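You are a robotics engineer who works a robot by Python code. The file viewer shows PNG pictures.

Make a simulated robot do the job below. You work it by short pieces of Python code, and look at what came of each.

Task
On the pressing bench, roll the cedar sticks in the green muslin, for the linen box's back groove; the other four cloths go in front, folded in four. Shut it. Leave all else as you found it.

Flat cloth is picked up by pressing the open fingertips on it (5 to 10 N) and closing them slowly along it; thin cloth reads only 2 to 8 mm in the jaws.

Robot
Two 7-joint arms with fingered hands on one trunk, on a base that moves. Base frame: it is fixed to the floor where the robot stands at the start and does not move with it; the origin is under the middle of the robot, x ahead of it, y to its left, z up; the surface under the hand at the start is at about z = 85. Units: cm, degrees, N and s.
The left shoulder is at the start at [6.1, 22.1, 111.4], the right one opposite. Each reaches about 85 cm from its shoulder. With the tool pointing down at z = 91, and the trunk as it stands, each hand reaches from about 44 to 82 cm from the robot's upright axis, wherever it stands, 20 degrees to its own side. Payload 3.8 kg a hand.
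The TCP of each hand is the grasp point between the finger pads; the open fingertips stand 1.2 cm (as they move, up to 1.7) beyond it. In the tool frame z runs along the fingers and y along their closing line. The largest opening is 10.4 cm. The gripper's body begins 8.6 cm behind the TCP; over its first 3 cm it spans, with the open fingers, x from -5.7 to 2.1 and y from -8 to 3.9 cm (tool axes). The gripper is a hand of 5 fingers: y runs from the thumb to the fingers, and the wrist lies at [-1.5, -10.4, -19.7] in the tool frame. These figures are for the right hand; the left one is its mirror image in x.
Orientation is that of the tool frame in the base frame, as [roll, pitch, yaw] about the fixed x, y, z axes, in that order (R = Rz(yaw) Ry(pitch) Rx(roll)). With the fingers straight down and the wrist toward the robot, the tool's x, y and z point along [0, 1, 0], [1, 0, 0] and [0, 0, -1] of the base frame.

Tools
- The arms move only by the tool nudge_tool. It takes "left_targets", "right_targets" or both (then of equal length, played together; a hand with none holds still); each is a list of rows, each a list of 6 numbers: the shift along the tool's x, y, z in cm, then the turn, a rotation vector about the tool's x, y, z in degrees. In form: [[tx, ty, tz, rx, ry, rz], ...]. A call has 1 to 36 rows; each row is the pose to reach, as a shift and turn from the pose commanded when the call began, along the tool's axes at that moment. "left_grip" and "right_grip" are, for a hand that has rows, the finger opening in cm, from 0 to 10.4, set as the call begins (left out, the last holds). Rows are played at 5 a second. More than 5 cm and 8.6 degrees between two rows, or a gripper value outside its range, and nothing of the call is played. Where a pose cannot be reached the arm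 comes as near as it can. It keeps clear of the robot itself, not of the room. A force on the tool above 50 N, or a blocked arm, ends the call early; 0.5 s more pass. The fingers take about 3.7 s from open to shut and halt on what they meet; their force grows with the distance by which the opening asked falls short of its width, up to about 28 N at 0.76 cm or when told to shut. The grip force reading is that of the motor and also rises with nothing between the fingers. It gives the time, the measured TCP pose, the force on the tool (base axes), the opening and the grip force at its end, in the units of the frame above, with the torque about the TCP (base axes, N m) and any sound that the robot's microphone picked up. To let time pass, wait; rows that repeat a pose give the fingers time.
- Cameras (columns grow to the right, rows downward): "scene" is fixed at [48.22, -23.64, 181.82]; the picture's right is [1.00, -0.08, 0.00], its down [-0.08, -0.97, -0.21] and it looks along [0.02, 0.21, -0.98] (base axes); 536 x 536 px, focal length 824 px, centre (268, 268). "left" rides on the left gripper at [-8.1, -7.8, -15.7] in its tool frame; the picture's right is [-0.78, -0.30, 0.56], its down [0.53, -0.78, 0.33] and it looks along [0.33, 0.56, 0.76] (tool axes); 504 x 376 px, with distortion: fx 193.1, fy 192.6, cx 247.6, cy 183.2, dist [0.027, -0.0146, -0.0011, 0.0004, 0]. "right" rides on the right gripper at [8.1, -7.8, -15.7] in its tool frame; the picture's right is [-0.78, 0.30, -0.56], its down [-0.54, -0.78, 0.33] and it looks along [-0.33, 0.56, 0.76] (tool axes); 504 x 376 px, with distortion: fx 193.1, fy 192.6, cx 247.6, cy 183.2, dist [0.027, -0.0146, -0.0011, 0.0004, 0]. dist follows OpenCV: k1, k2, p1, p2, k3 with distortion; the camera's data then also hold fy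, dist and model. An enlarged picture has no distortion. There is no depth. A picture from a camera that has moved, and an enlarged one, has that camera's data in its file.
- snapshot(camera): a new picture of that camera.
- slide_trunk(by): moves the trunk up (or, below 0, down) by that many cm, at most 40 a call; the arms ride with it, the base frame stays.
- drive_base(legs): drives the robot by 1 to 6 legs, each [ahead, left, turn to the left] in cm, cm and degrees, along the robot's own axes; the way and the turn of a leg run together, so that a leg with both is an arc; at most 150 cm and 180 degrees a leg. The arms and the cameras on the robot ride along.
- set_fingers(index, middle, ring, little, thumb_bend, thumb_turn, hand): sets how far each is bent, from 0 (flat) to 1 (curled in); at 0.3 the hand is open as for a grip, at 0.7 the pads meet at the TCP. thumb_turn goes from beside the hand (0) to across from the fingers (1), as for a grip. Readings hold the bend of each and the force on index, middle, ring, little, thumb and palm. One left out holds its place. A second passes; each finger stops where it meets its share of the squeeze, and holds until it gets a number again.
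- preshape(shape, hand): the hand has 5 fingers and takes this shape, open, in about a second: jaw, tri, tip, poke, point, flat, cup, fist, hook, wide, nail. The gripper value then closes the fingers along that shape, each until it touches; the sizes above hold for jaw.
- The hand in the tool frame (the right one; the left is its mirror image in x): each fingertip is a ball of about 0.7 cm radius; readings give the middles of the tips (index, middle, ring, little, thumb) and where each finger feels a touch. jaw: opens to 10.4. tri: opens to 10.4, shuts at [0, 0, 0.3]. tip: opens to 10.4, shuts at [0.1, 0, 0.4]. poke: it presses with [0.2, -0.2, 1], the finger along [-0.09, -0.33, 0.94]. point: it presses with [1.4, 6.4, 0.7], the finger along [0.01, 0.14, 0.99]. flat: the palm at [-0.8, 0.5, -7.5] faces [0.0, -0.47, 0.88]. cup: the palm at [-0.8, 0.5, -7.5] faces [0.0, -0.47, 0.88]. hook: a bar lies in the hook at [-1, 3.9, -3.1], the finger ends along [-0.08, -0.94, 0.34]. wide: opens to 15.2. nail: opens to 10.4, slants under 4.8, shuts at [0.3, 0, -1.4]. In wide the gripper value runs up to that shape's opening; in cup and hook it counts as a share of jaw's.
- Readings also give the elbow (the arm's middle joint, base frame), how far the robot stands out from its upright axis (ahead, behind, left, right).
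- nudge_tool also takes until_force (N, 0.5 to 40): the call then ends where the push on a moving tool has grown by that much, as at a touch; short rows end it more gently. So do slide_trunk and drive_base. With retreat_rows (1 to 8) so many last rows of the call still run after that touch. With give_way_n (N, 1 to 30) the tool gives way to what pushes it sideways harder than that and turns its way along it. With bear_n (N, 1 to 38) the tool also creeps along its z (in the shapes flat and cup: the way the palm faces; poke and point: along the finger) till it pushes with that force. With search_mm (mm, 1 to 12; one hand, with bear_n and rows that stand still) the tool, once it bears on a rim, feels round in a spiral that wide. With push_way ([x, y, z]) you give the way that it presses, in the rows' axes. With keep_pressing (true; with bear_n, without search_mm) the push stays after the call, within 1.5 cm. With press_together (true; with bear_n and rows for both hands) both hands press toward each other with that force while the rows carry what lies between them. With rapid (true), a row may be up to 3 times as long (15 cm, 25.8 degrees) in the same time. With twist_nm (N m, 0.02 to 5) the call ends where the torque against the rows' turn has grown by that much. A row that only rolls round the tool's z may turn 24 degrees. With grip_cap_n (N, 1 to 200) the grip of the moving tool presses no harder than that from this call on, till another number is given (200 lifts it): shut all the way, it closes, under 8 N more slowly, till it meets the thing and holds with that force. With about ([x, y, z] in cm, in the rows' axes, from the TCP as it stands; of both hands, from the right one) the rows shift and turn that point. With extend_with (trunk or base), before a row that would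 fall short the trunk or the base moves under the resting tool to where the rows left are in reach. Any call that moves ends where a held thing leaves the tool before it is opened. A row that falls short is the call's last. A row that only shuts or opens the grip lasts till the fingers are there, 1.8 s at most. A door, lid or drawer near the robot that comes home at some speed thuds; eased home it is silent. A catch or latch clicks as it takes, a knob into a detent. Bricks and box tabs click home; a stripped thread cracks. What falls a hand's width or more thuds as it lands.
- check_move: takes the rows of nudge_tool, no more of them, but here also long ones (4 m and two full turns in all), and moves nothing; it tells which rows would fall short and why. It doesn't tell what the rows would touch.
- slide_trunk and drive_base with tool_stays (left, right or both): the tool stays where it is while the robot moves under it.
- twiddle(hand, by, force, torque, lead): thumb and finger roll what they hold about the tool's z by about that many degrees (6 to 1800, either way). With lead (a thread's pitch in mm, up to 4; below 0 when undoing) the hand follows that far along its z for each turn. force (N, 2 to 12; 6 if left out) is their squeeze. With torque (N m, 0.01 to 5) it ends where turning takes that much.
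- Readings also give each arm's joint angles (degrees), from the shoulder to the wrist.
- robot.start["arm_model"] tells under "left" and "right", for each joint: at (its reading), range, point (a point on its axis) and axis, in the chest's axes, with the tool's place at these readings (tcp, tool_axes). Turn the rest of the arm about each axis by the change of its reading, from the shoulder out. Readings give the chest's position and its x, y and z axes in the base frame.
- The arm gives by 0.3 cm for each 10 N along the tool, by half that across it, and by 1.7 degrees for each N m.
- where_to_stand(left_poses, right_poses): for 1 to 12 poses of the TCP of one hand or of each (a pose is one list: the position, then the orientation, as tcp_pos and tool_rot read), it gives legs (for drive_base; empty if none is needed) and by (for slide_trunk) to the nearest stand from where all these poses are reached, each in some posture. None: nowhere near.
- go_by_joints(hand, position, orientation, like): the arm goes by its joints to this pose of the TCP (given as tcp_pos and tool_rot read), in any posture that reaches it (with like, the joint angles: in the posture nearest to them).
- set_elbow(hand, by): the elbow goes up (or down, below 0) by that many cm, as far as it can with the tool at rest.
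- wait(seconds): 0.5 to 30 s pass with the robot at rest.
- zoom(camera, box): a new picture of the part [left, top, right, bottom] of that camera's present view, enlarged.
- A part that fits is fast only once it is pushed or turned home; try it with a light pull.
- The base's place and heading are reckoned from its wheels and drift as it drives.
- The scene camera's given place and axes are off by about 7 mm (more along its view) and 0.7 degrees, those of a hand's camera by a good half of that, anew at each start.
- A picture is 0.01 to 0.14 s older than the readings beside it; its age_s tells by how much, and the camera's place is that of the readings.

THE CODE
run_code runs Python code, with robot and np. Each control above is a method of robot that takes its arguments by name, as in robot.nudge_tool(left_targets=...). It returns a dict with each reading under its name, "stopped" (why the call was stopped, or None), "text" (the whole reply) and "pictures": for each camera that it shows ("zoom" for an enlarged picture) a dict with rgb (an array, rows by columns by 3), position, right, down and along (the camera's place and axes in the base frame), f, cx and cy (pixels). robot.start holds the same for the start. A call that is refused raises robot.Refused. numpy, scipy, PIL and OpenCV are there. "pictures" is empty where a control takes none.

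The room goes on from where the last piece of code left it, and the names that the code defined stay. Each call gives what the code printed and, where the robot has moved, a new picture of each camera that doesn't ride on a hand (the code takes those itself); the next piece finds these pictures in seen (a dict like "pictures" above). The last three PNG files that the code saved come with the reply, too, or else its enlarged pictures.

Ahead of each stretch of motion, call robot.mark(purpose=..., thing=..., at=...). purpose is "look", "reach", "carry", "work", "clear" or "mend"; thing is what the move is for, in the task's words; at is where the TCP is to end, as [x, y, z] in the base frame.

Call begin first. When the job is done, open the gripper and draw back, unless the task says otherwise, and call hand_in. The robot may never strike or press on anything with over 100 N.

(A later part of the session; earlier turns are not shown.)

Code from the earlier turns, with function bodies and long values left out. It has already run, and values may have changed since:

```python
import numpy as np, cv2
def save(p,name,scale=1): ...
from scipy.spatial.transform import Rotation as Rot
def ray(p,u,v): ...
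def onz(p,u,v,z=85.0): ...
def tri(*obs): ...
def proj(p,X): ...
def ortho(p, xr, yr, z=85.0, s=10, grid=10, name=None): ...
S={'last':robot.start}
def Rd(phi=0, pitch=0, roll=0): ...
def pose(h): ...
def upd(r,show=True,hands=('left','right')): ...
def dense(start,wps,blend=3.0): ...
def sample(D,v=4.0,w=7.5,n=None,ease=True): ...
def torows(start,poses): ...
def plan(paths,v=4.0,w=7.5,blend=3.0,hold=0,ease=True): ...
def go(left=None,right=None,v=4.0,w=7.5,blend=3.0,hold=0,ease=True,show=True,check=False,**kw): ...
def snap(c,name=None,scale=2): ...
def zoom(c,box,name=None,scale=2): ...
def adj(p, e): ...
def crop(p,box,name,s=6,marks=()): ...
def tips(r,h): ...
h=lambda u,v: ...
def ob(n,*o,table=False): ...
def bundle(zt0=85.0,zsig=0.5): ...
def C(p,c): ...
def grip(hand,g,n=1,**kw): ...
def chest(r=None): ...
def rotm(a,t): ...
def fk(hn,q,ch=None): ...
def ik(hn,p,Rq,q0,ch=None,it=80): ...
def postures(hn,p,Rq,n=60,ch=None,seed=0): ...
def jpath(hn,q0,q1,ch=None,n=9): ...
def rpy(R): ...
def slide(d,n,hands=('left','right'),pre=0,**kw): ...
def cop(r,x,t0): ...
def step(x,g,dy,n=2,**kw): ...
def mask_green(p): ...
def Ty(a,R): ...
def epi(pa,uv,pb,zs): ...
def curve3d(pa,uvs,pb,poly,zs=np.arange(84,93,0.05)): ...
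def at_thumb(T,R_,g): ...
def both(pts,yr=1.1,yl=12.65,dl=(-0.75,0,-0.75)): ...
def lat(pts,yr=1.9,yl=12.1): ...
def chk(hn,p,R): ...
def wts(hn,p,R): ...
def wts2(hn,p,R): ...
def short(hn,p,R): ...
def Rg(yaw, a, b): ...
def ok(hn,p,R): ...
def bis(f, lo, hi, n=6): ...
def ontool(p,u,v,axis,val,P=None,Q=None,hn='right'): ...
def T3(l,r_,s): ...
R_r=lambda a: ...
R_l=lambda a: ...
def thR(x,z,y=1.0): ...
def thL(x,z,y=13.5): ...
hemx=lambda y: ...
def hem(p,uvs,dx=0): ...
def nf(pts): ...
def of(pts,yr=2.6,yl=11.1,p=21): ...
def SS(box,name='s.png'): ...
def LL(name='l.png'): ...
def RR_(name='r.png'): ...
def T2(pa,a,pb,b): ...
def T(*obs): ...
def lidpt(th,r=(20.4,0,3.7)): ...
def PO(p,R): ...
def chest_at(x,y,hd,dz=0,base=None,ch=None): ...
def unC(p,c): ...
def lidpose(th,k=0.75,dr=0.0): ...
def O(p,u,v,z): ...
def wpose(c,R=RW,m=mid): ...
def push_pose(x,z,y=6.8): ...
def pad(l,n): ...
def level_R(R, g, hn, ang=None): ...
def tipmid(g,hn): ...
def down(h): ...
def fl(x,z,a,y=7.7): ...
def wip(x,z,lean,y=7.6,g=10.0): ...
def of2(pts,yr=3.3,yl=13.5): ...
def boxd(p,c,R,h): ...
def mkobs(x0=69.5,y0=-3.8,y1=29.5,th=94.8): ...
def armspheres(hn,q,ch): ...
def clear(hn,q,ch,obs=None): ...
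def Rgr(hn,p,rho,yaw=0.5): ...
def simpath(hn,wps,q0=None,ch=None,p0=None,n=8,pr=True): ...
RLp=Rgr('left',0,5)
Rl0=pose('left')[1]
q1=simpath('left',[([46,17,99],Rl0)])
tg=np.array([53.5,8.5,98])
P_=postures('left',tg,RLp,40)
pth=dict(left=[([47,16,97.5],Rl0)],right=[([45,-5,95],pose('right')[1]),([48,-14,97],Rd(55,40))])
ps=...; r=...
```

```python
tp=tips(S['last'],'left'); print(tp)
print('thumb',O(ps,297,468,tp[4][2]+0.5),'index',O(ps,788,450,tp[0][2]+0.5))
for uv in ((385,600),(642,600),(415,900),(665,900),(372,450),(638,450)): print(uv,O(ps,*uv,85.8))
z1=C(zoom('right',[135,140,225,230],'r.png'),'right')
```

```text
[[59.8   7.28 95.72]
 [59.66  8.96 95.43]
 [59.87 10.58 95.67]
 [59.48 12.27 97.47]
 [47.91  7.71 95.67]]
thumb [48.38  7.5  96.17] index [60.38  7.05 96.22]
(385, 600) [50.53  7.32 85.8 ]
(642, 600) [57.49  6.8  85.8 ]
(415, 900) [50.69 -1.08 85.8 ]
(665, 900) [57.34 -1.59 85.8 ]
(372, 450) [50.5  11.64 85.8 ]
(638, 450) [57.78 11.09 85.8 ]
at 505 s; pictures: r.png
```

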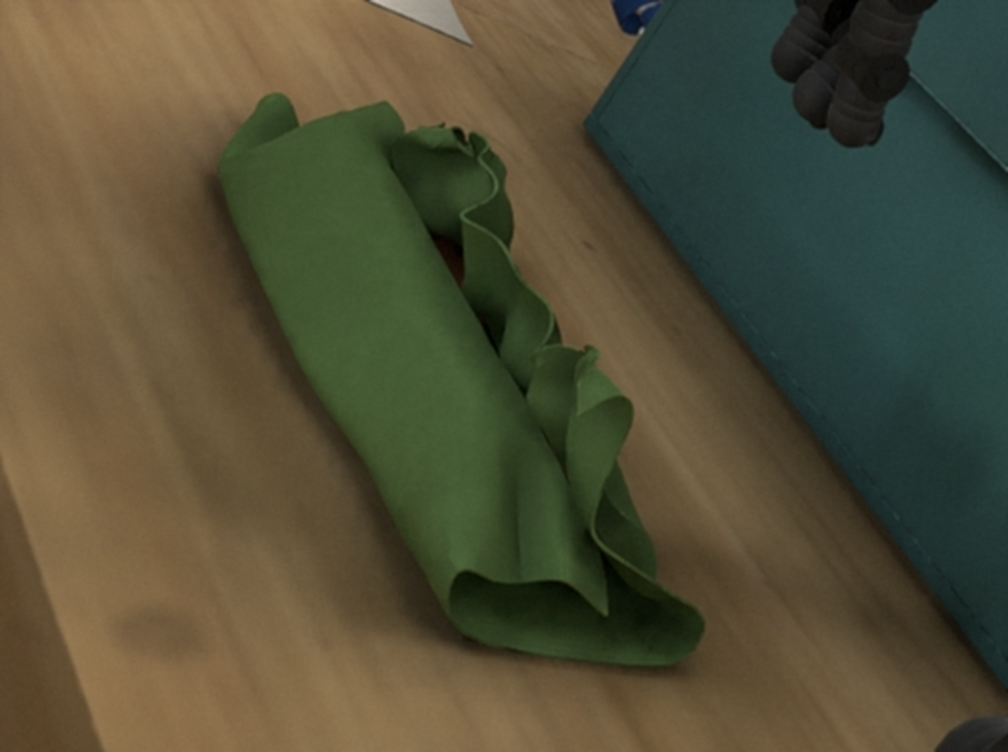

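```python
RLp=Rgr('left',0,5,-0.3)
robot.mark(purpose='reach',thing='muslin roll',at=[54.15,7.1,86.0])
go(left=[([54.15,7.1,87.2],RLp)],left_grip=9.8,v=2.5)
r=slide([0,0,-1.8],6,('left',),until_force=2.5)
print(tips(r,'left'))
pl=LL(); z1=C(zoom('right',[125,120,235,230],'r.png'),'right'); ps=SS([220,80,350,280],'s.png')
```

```text
t 506.4 stopped: None
  left [54.14  7.   87.17] [179.9   5.2  89.8] F [ 0.3 -0.4  0.2] gap 9.72 gf 0.1 ff [0.0, 0.0, 0.0, 0.0, 0.0, 0.0]
  >> left joints allow a turn about the tool's z of: [50.0, -100.0]
t 508.2 stopped: stopped in row 6 (left hand): the force on the tool changed by as much as was asked; the commanded pose now lies on the row's line, as far along as the tool got
  left [54.17  6.98 85.99] [179.7   5.2  89.8] F [ 0.5 -0.3  1.4] gap 9.72 gf 0.1 ff [0.0, 1.0, 0.1, 0.0, 0.0, 0.1]
  >> left joints allow a turn about the tool's z of: [50.0, -100.0]
  >> stopped in row 6 (left hand): the force on the tool changed by as much as was asked; the commanded pose now lies on the row's line, as far along as the tool got
   torque left [0.06, 0.06, 0.0] [None, [1.65, 5.71, 1.25], None, None, None]
[[59.69  6.31 85.71]
 [59.77  8.   85.49]
 [59.89  9.66 85.77]
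 [59.64 11.37 87.36]
 [48.59  6.98 85.65]]
at 508 s; pictures: scene, l.png, r.png, s.png
```

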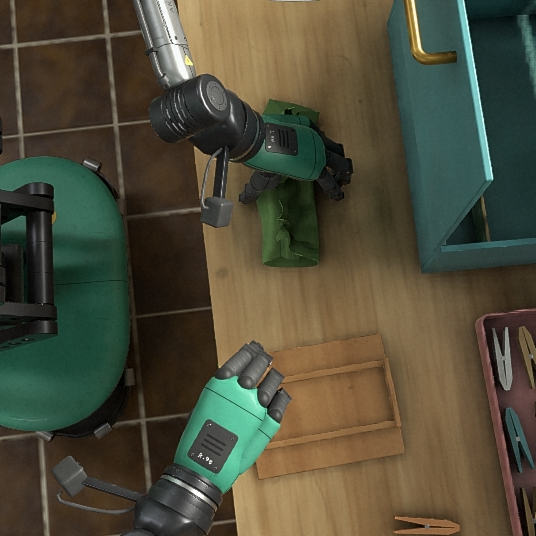

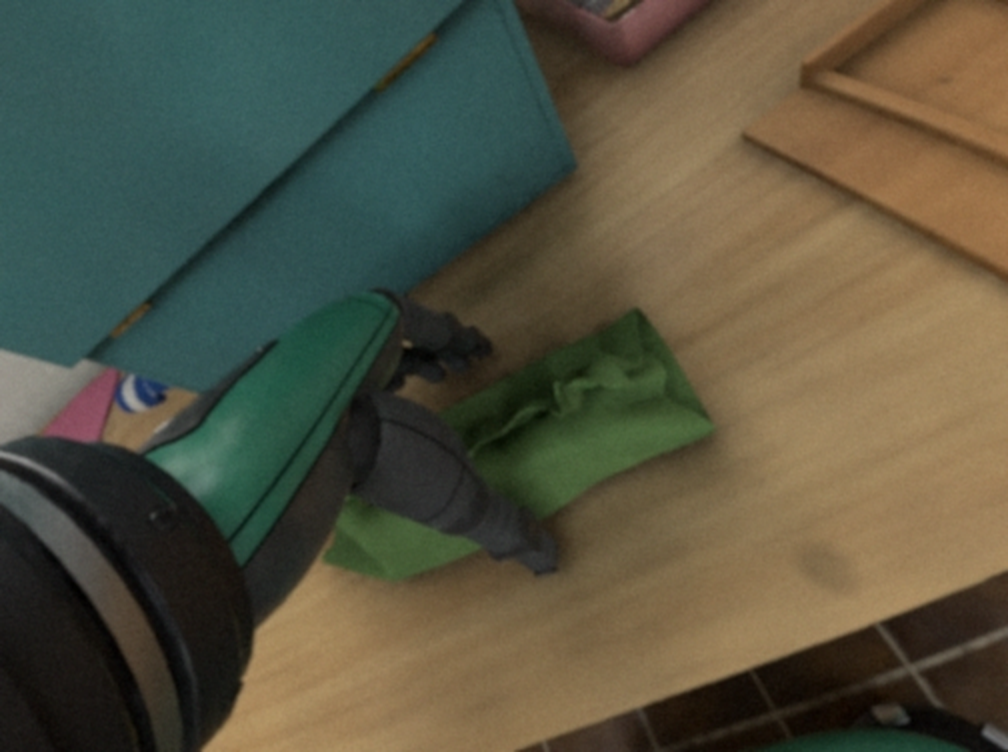

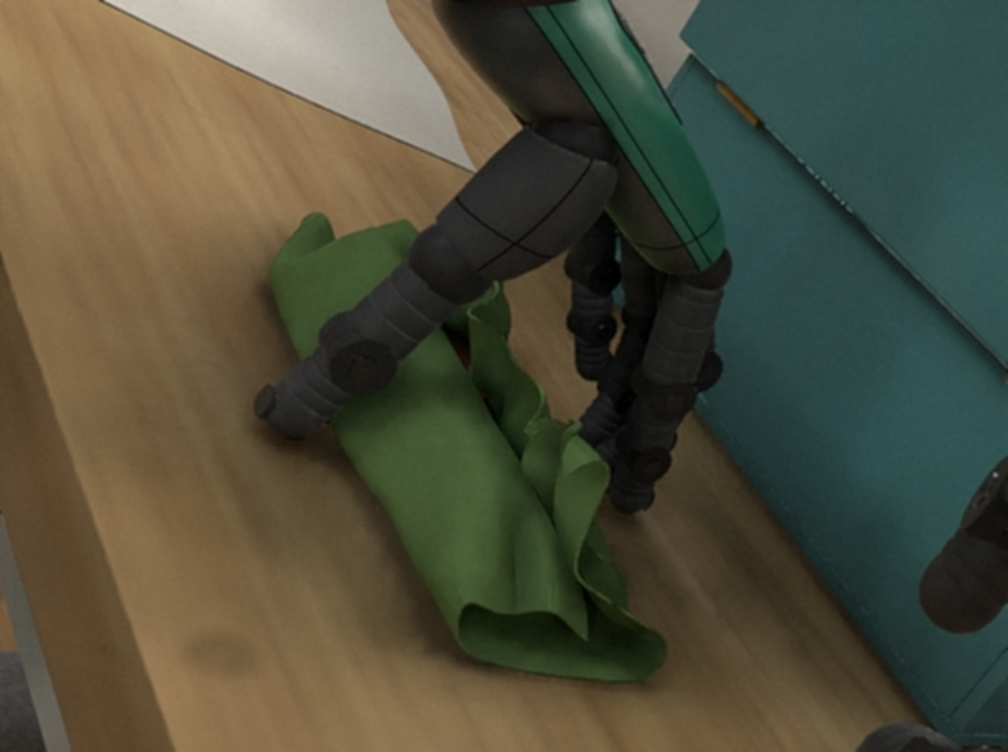

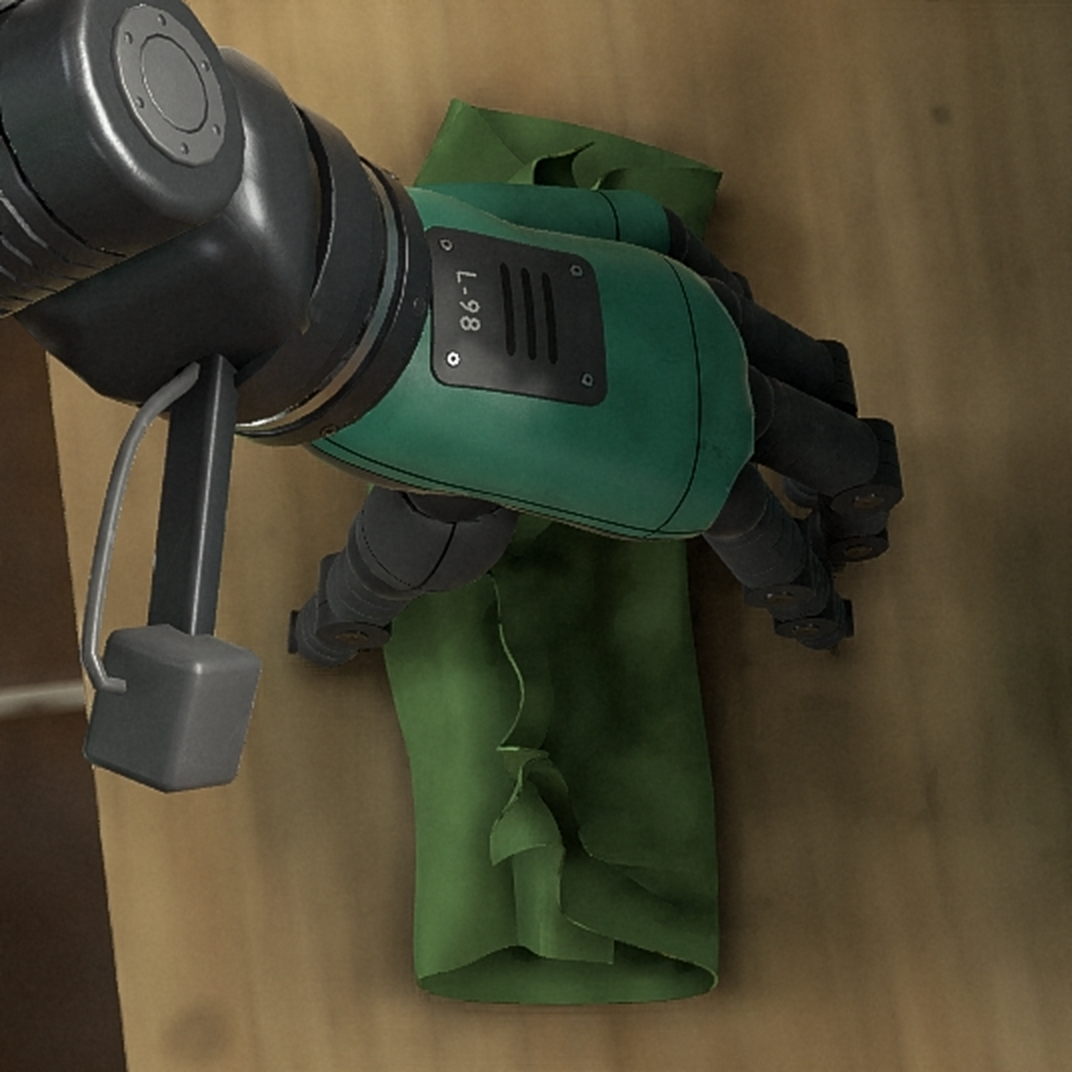

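```python
RLp=Rgr('left',-1.2,4.2,-0.3)
go(left=[([54.15,7.05,86.02],RLp)],left_grip=6.2,grip_cap_n=7,hold=7)
print(tips(S['last'],'left'))
z1=C(zoom('right',[125,120,235,230],'r.png'),'right'); ps=SS([220,80,350,280],'s.png')
```

```text
t 509.8 stopped: None
  left [54.09  7.11 86.04] [179.1   4.2  89.2] F [ 0.4 -0.1  0.1] gap 6.1 gf 0.0 ff [0.1, 0.0, 0.1, 0.1, 0.1, 0.1]
  >> left joints allow a turn about the tool's z of: [50.0, -100.0]
[[57.93  6.45 85.73]
 [57.86  8.09 85.6 ]
 [58.03  9.75 85.92]
 [57.73 11.37 86.86]
 [50.17  7.17 85.69]]
at 510 s; pictures: scene, r.png, s.png
```

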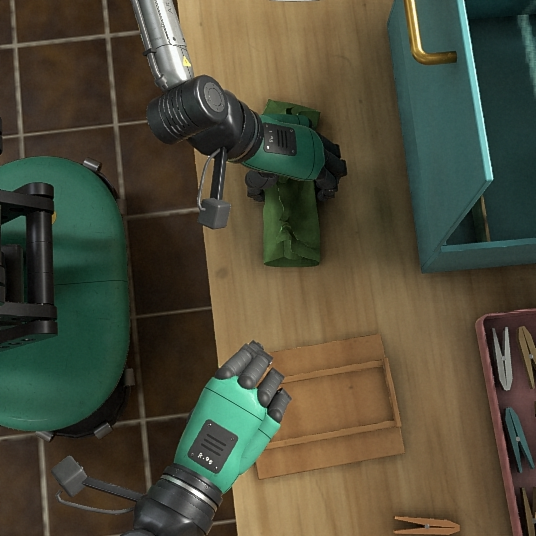

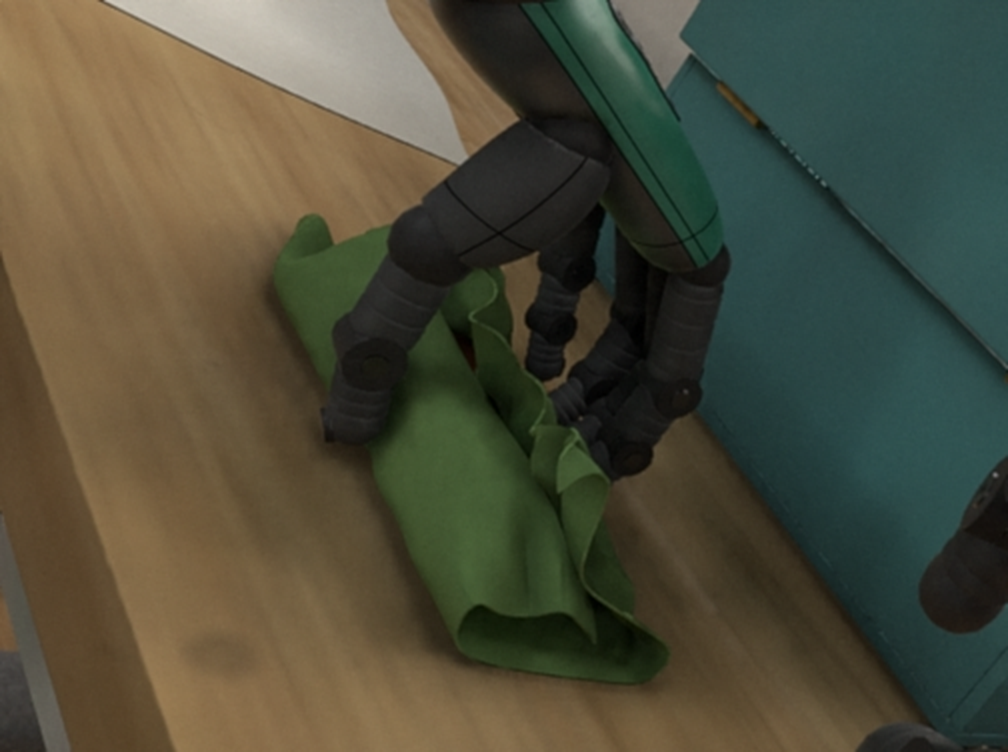

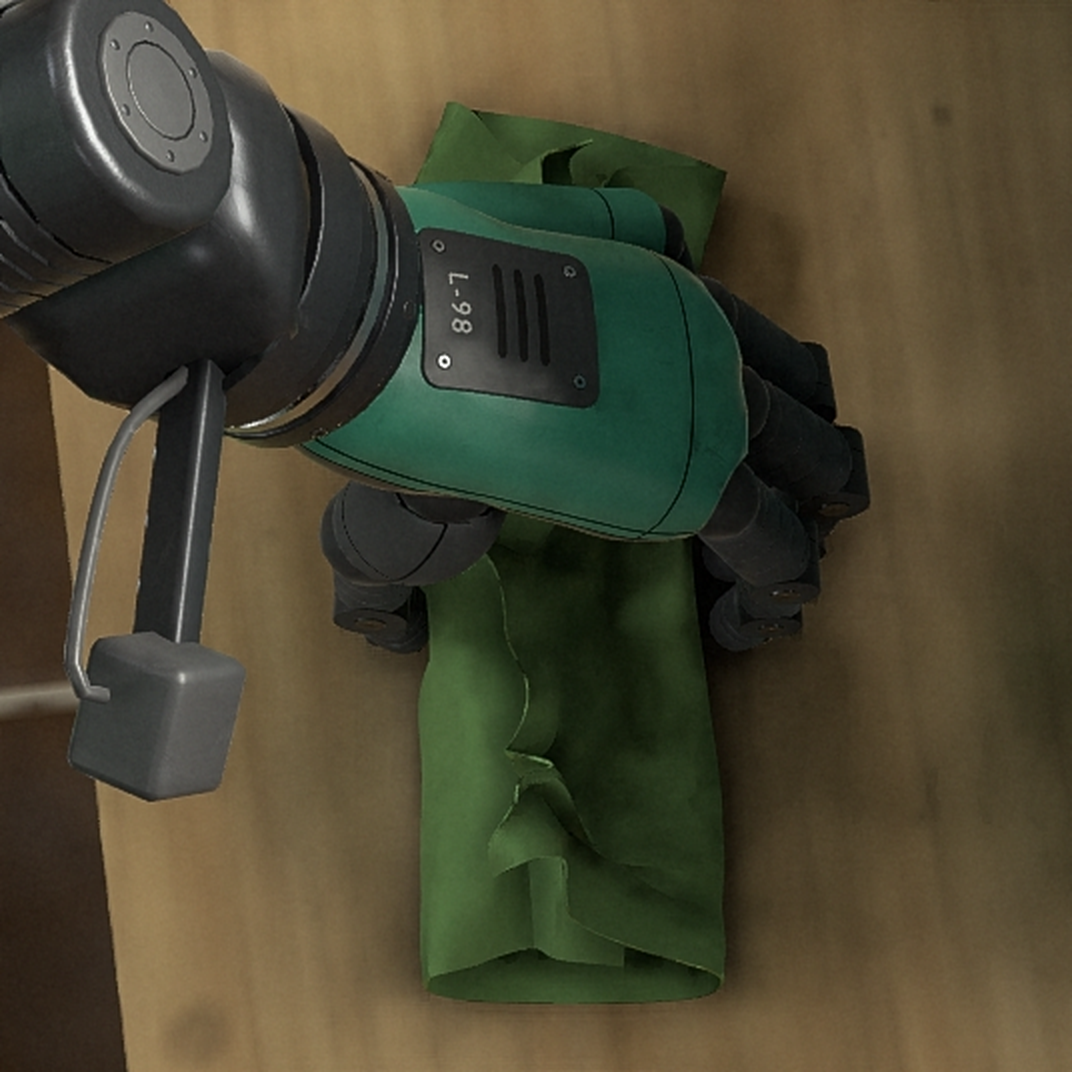

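```python
go(left=[([54.15,7.05,85.93],RLp)],left_grip=3.4,grip_cap_n=7,hold=8)
print(tips(S['last'],'left'),S['last'].get('left_touch'))
pl=LL(); z1=C(zoom('right',[125,120,235,230],'r.png'),'right'); ps=SS([220,80,350,280],'s.png')
```

```text
t 511.7 stopped: None
  left [54.1   7.11 86.  ] [178.7   4.2  89.6] F [ 0.3 -0.4  2.7] gap 4.06 gf 6.8 ff [0.2, 0.1, 0.2, 0.0, 1.6, 0.0]
  >> left joints allow a turn about the tool's z of: [50.0, -100.0]
[[56.78  6.41 85.7 ]
 [56.7   8.18 85.58]
 [56.57  9.83 85.79]
 [56.41 11.48 86.9 ]
 [51.22  6.98 85.63]] [None, None, None, None, [0.26, -2.66, 0.66]]
at 513 s; pictures: scene, l.png, r.png, s.png
```

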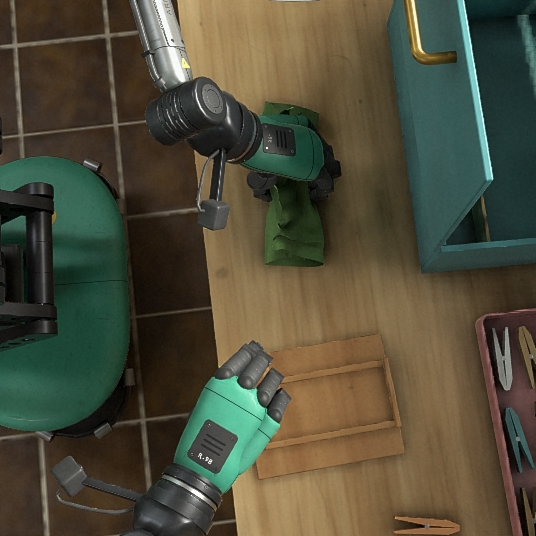

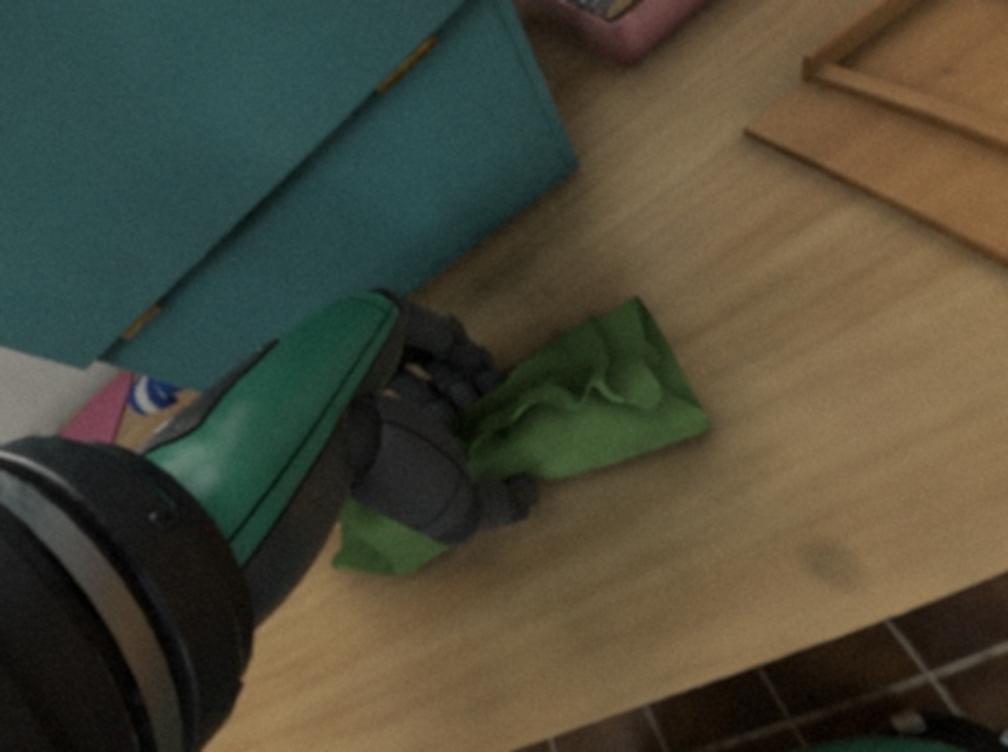

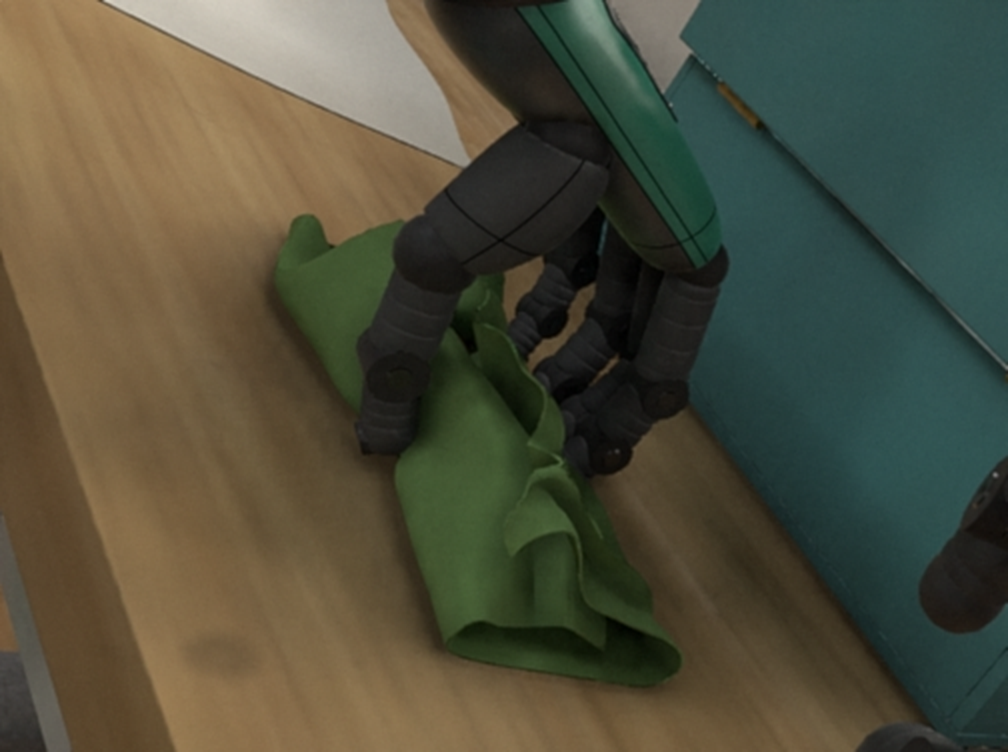

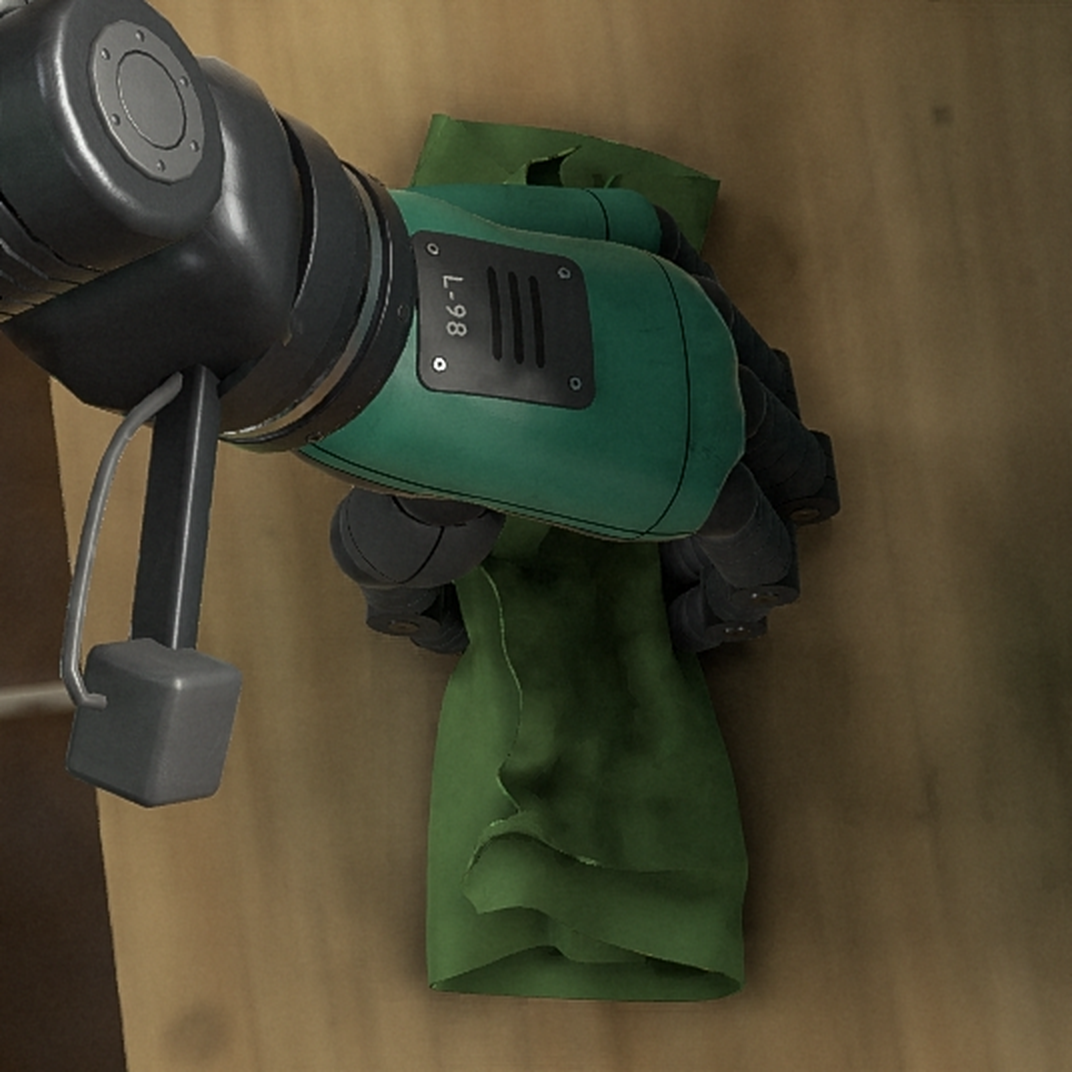

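```python
robot.mark(purpose='carry',thing='muslin roll',at=[73.9,15.6,92.8])
r=grip('left',3.0,3,grip_cap_n=10)
print(r['left_finger forces'],r.get('left_touch'))
if r['left_finger_gap']>3.6:
    r=slide([0,0,3.0],6,('left',))
    print(tips(r,'left'))
pl=LL(); z1=C(zoom('right',[125,110,235,230],'r.png'),'right'); ps=SS([220,80,350,280],'s.png')
```

```text
t 514.8 stopped: None
  left [54.09  7.1  86.03] [178.7   4.3  89.6] F [ 0.  -0.2  3. ] gap 3.86 gf 9.8 ff [0.3, 0.1, 0.2, 0.0, 1.9, 0.0]
  >> left joints allow a turn about the tool's z of: [50.0, -100.0]
[0.3, 0.1, 0.2, 0.0, 1.9, 0.0] [[-0.59, 2.09, 0.39], None, None, None, [0.04, -2.43, 0.47]]
t 516.5 stopped: None
  left [54.18  7.03 88.89] [178.6   4.2  89.6] F [ 0.4 -0.6 -0.6] gap 3.81 gf 9.9 ff [0.3, 0.1, 0.3, 0.1, 10.3, 0.0]
  >> left joints allow a turn about the tool's z of: [150.0, -110.0]
   torque left [0.07, 0.05, 0.03] [None, None, None, None, [-0.16, -2.31, 0.31]]
[[56.86  6.33 88.59]
 [56.69  8.08 88.49]
 [56.44  9.84 88.65]
 [56.38 11.43 89.79]
 [51.4   6.96 88.62]]
at 517 s; pictures: scene, l.png, r.png, s.png
```

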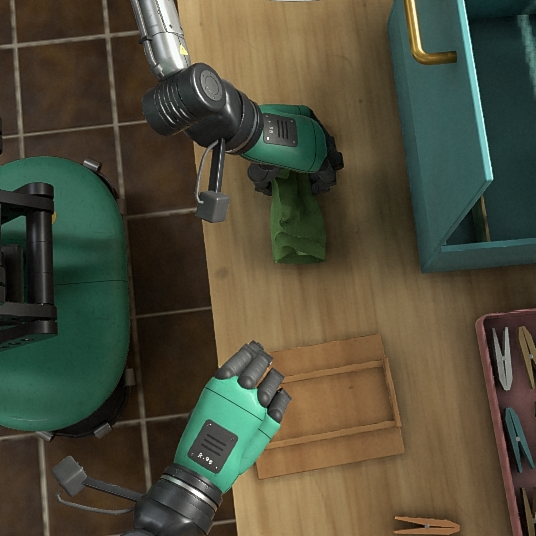

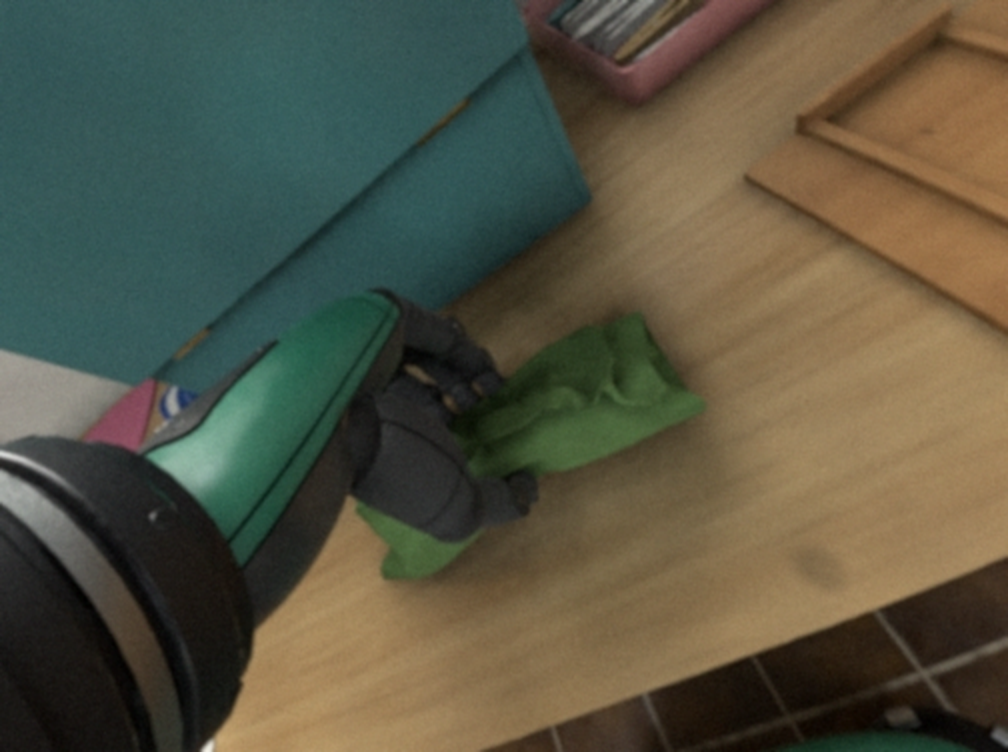

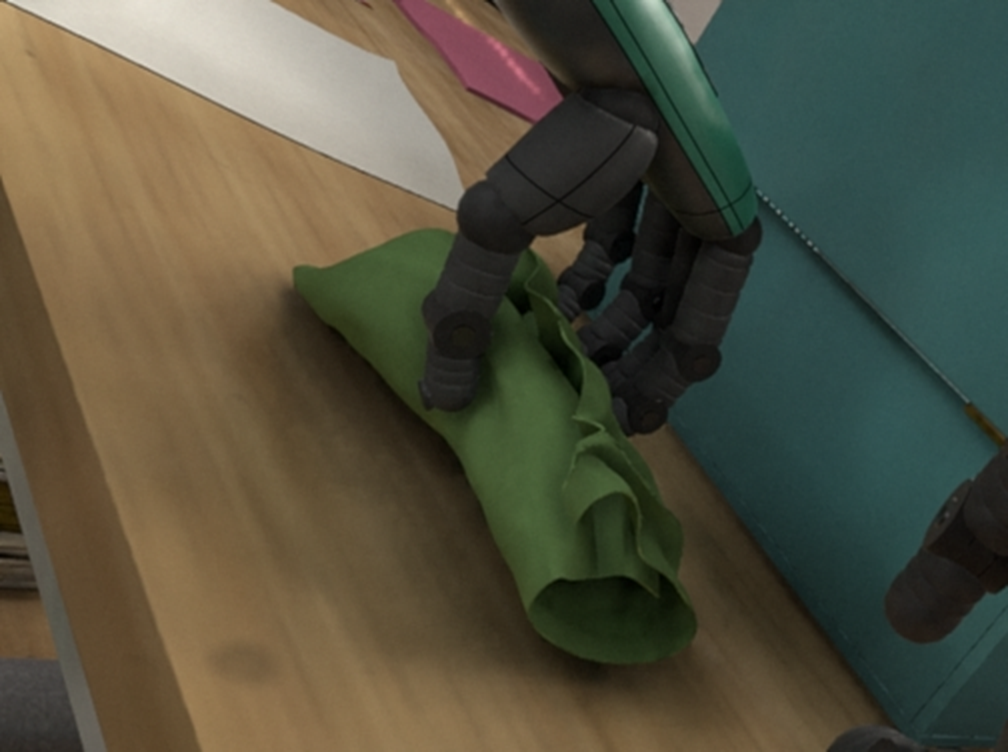

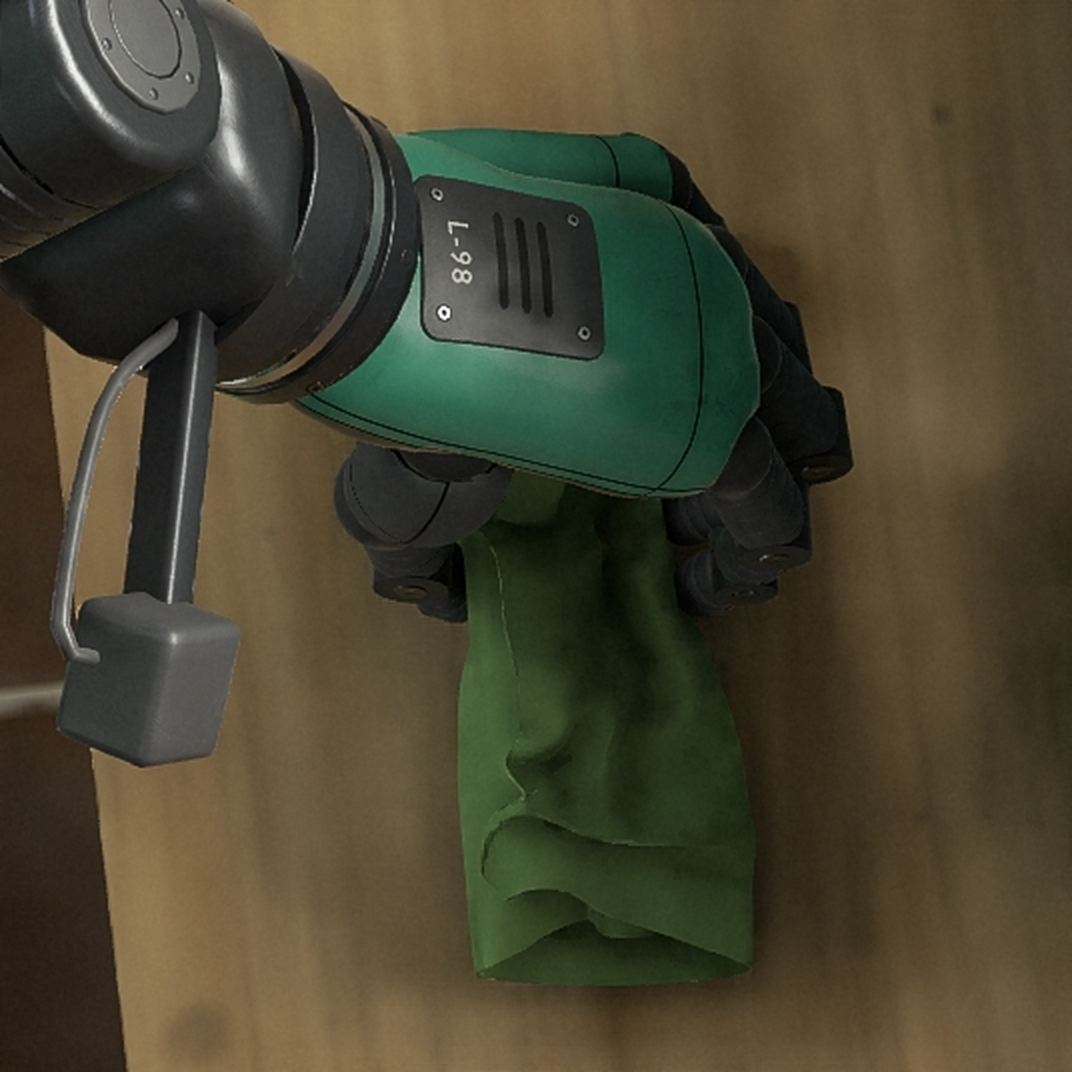

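```python
Rc=Rgr('left',8,5,0)
q=simpath('left',[([55,9,97],RLp),([58,36,101.5],Rgr('left',3,5,0)),([68,44,101.5],Rc)])
q00=q.copy()
for b,dz in (((12,42,-63),8),((12.5,41,-68),8),((12.5,41,-68),3)):
    q=q00.copy(); b0=np.array(S['last']['robot x, y, heading']); print('==',b,dz)
    for t in np.linspace(0,1,9):
        bb=b0*(1-t)+np.array(b)*t; ch=chest_at(*bb,dz*t); q,e=ik('left',np.array([68,44,101.5]),Rc,q,ch)
        if t in (0.25,0.5,0.75,1): print(bb,np.round(q),round(e,2),np.round(fk('left',q,ch)[2][3]),clear('left',q,ch))
    q=simpath('left',[([79,41,101.5],Rgr('left',10,6)),([81,17,101.5],Rgr('left',14,8)),([76,15.6,97],Rgr('left',26,10)),([74,15.6,92.8],Rgr('left',31,10))],q0=q,ch=ch,p0=([68,44,101.5],Rc))
```

```text
[55  9 97] [ 92.  25. -91. 101.  50. -77.  82.] 0.01 [ 34.  43. 117.] (13.9, 'flange', 'handle')
[ 58.   36.  101.5] [ 95.  63. -85. 104.  71. -66.  46.] 0.0 [ 22.  58. 119.] (14.0, 'cam', 'lid')
[ 68.   44.  101.5] [ 96.  47. -83.  62.  83. -67.  18.] 0.0 [ 28.  53. 119.] (6.7, 'cam', 'lid')
== (12, 42, -63) 8
[  4.76  18.95 -15.6 ] [ 94.  75. -86.  94.  76. -66.  39.] 0.01 [ 32.  63. 121.] (6.8, 'cam', 'lid')
[  7.17  26.63 -31.4 ] [ 92.  98. -88. 115.  70. -66.  54.] 0.0 [ 36.  70. 123.] (6.8, 'cam', 'lid')
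[  9.59  34.31 -47.2 ] [ 90. 118. -91. 130.  64. -66.  67.] 0.0 [ 41.  73. 126.] (6.7, 'cam', 'lid')
[ 12.  42. -63.] [ 88. 135. -96. 140.  57. -65.  78.] 0.0 [ 45.  76. 129.] (6.7, 'cam', 'lid')
[ 79.   41.  101.5] [ 90. 117. -94. 114.  66. -64.  70.] 0.03 [ 53.  71. 128.] (5.3, 'cam', 'lid')
[ 81.   17.  101.5] [ 92.  74. -92.  83.  68. -72.  81.] 0.0 [ 63.  51. 126.] (2.8, 'wrist', 'lid')
[76.  15.6 97. ] [ 87.  72. -92.  82.  80. -69.  82.] 0.01 [ 63.  51. 125.] (1.4, 'fore', 'lid')
[74.  15.6 92.8] [ 83.  70. -93.  79.  84. -64.  81.] 0.0 [ 63.  50. 124.] (1.0, 'fore', 'lid')
== (12.5, 41, -68) 8
[  4.89  18.7  -16.85] [ 94.  78. -86.  95.  76. -66.  39.] 0.01 [ 32.  63. 121.] (6.8, 'cam', 'lid')
[  7.42  26.13 -33.9 ] [ 92. 104. -88. 117.  71. -66.  53.] 0.01 [ 36.  69. 123.] (6.8, 'cam', 'lid')
[  9.96  33.56 -50.95] [ 90. 127. -92. 132.  65. -64.  64.] 0.01 [ 40.  72. 126.] (6.8, 'cam', 'lid')
[ 12.5  41.  -68. ] [ 78. 147. -94. 142.  60. -56.  78.] 0.02 [ 44.  73. 134.] (6.7, 'cam', 'lid')
[ 79.   41.  101.5] [ 79. 128. -90. 117.  70. -57.  69.] 0.0 [ 52.  69. 131.] (5.3, 'cam', 'lid')
[ 81.   17.  101.5] [ 81.  85. -81.  90.  67. -73.  82.] 0.0 [ 63.  52. 126.] (2.7, 'wrist', 'lid')
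[76.  15.6 97. ] [ 77.  83. -83.  89.  78. -68.  83.] 0.01 [ 64.  51. 125.] (1.6, 'wrist', 'lid')
[74.  15.6 92.8] [ 74.  81. -85.  87.  83. -64.  82.] 0.0 [ 64.  50. 124.] (1.1, 'wrist', 'lid')
== (12.5, 41, -68) 3
[  4.89  18.7  -16.85] [ 95.  78. -85.  95.  77. -68.  38.] 0.01 [ 32.  63. 120.] (6.8, 'cam', 'lid')
[  7.42  26.13 -33.9 ] [ 95. 104. -86. 117.  73. -70.  52.] 0.01 [ 36.  69. 121.] (6.8, 'cam', 'lid')
[  9.96  33.56 -50.95] [ 94. 128. -87. 132.  70. -71.  61.] 0.0 [ 39.  73. 122.] (6.8, 'cam', 'lid')
[ 12.5  41.  -68. ] [107. 147. -93. 142.  64. -83.  64.] 1.13 [ 43.  74. 117.] (5.7, 'cam', 'lid')
[ 79.   41.  101.5] [107. 129. -94. 117.  66. -78.  60.] 0.02 [ 51.  70. 119.] (5.3, 'cam', 'lid')
[ 81.   17.  101.5] [ 107.   85. -101.   91.   70.  -78.   80.] 0.0 [ 63.  52. 122.] (2.7, 'fore', 'lid')
[76.  15.6 97. ] [ 103.   84. -103.   91.   81.  -74.   82.] 0.01 [ 64.  51. 122.] (1.6, 'fore', 'lid')
[74.  15.6 92.8] [  99.   83. -106.   90.   86.  -69.   82.] 0.0 [ 64.  51. 122.] (1.1, 'wrist', 'lid')
at 517 s; pictures: none, as the robot has not moved
```

```python
upd(robot.slide_trunk(by=7))
pth=dict(left=[([56,14,100],RLp),([58,38,101.5],Rgr('left',3,5,0)),([70.5,45,101.5],Rc)])
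r=go(**pth,check=True)
if 'short' not in r['text']:
    r=go(**pth,v=3.0,blend=6)
    print(r['left_joint angles'],r['left_elbow'])
pl=LL(); pr=RR_()
```

```text
t 518.0 stopped: None
  left [54.16  7.04 95.8 ] [178.7   4.2  89.6] F [ 0.4 -0.2 -0.7] gap 3.81 gf 9.7 ff [0.2, 0.1, 0.3, 0.0, 10.2, 0.1]
  right [ 48.04 -14.06 103.88] [139.6  -0.2 145.2] F [0.  0.6 0.3] gap 1.68 gf 0.1 ff [0.0, 0.1, 0.0, 0.0, 0.0, 0.1]
13 rows: every row is in reach
left fingertips at the last pose, as now bent (base frame): [[73.0, 44.5, 100.9], [72.7, 46.2, 100.8], [72.6, 47.9, 101.0], [72.6, 49.5, 102.1], [67.5, 44.9, 101.7]]
t 522.3 stopped: None
  left [ 70.35  45.02 101.63] [-171.9    5.1   90.7] F [ 0.  -0.4 -0.4] gap 3.81 gf 9.5 ff [0.3, 0.1, 0.1, 0.0, 10.2, 0.0]
  >> left joints allow a turn about the tool's z of: [20.0, -50.0]
[72.5, 28.6, -41.0, 39.7, 52.9, -70.0, 1.5] [30.0, 46.0, 119.3]
at 522 s; pictures: scene, l.png, r.png
```

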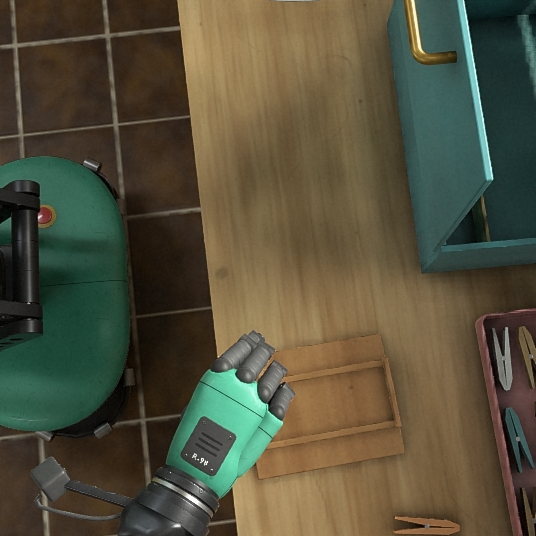

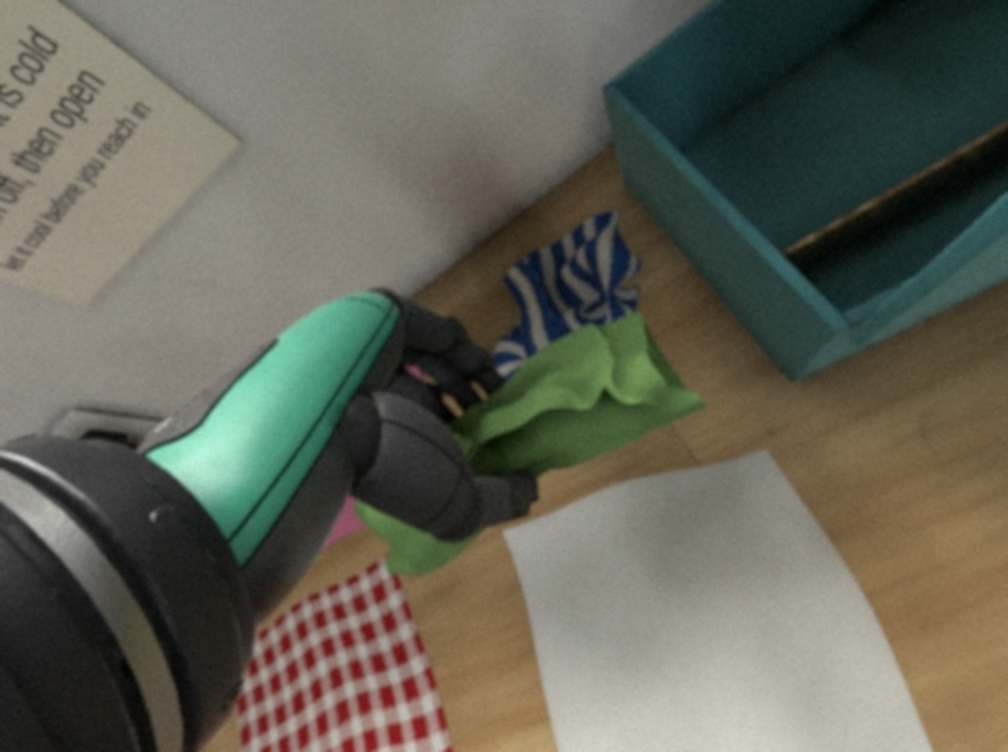

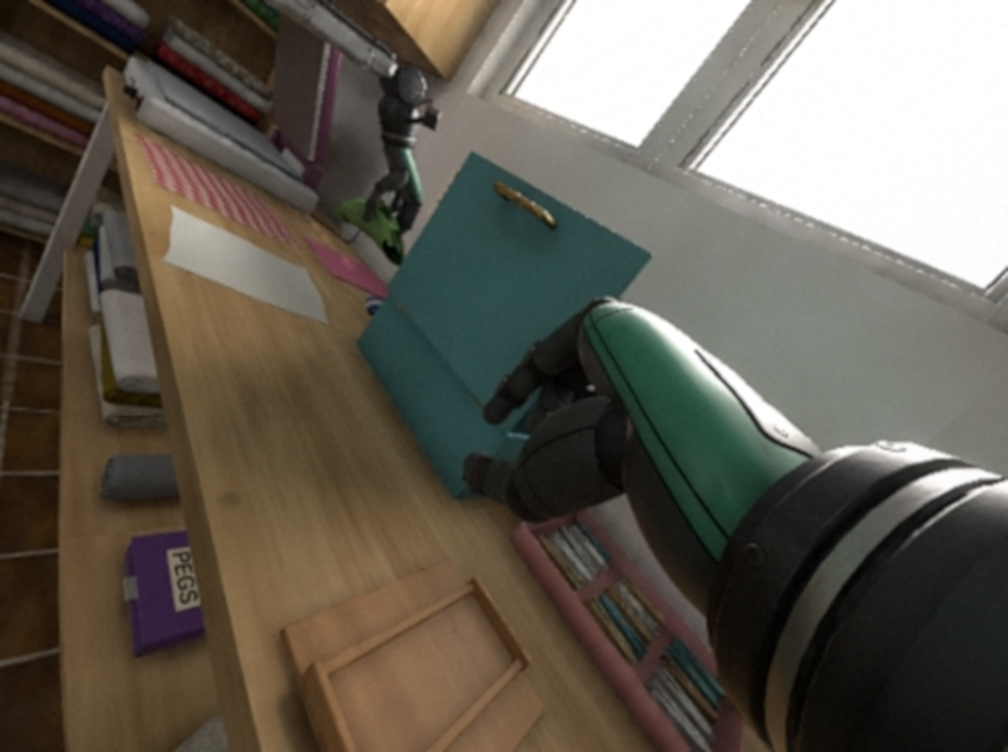

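```python
pl_box0=pl
def leg_to(x,y,hd):
    b=np.array(S['last']['robot x, y, heading']); th=np.radians(hd-b[2]); h=np.radians(b[2])
    d=np.array([[np.cos(h),np.sin(h)],[-np.sin(h),np.cos(h)]])@(np.array([x,y])-b[:2])
    if abs(th)>1e-3:
        V=np.array([[np.sin(th),-(1-np.cos(th))],[1-np.cos(th),np.sin(th)]])/th; d=np.linalg.solve(V,d)
    return [float(d[0]),float(d[1]),float(hd-b[2])]
lg=leg_to(12.5,41,-66); print(lg)
r=upd(robot.drive_base(legs=[lg],tool_stays='left'))
print(r['robot x, y, heading'],r['left_joint angles'],r['left_elbow'],r['stands out'],r['chest position'])
pl=LL(); pr=RR_()
```

```text
[-8.073510066910432, 32.24754628938933, -66.2]
t 532.4 stopped: None
  left [ 70.34  46.48 101.6 ] [-172.1    5.    91.6] F [-0.3 -0.1 -0.3] gap 3.81 gf 9.9 ff [0.4, 0.1, 0.2, 0.1, 10.2, 0.1]
  right [  8.3  -10.52 103.96] [139.9  -0.5  79.9] F [0.5 0.2 0.2] gap 1.68 gf 0.0 ff [0.0, 0.0, 0.0, 0.1, 0.0, 0.0]
[12.47, 41.7, -65.2] [34.6, 143.5, -73.5, 134.8, 66.6, -31.3, 93.4] [46.6, 67.3, 145.11] [50.0, 35.0, 62.0, 49.0] [11.67, 43.48, 126.32]
at 532 s; pictures: scene, l.png, r.png
```

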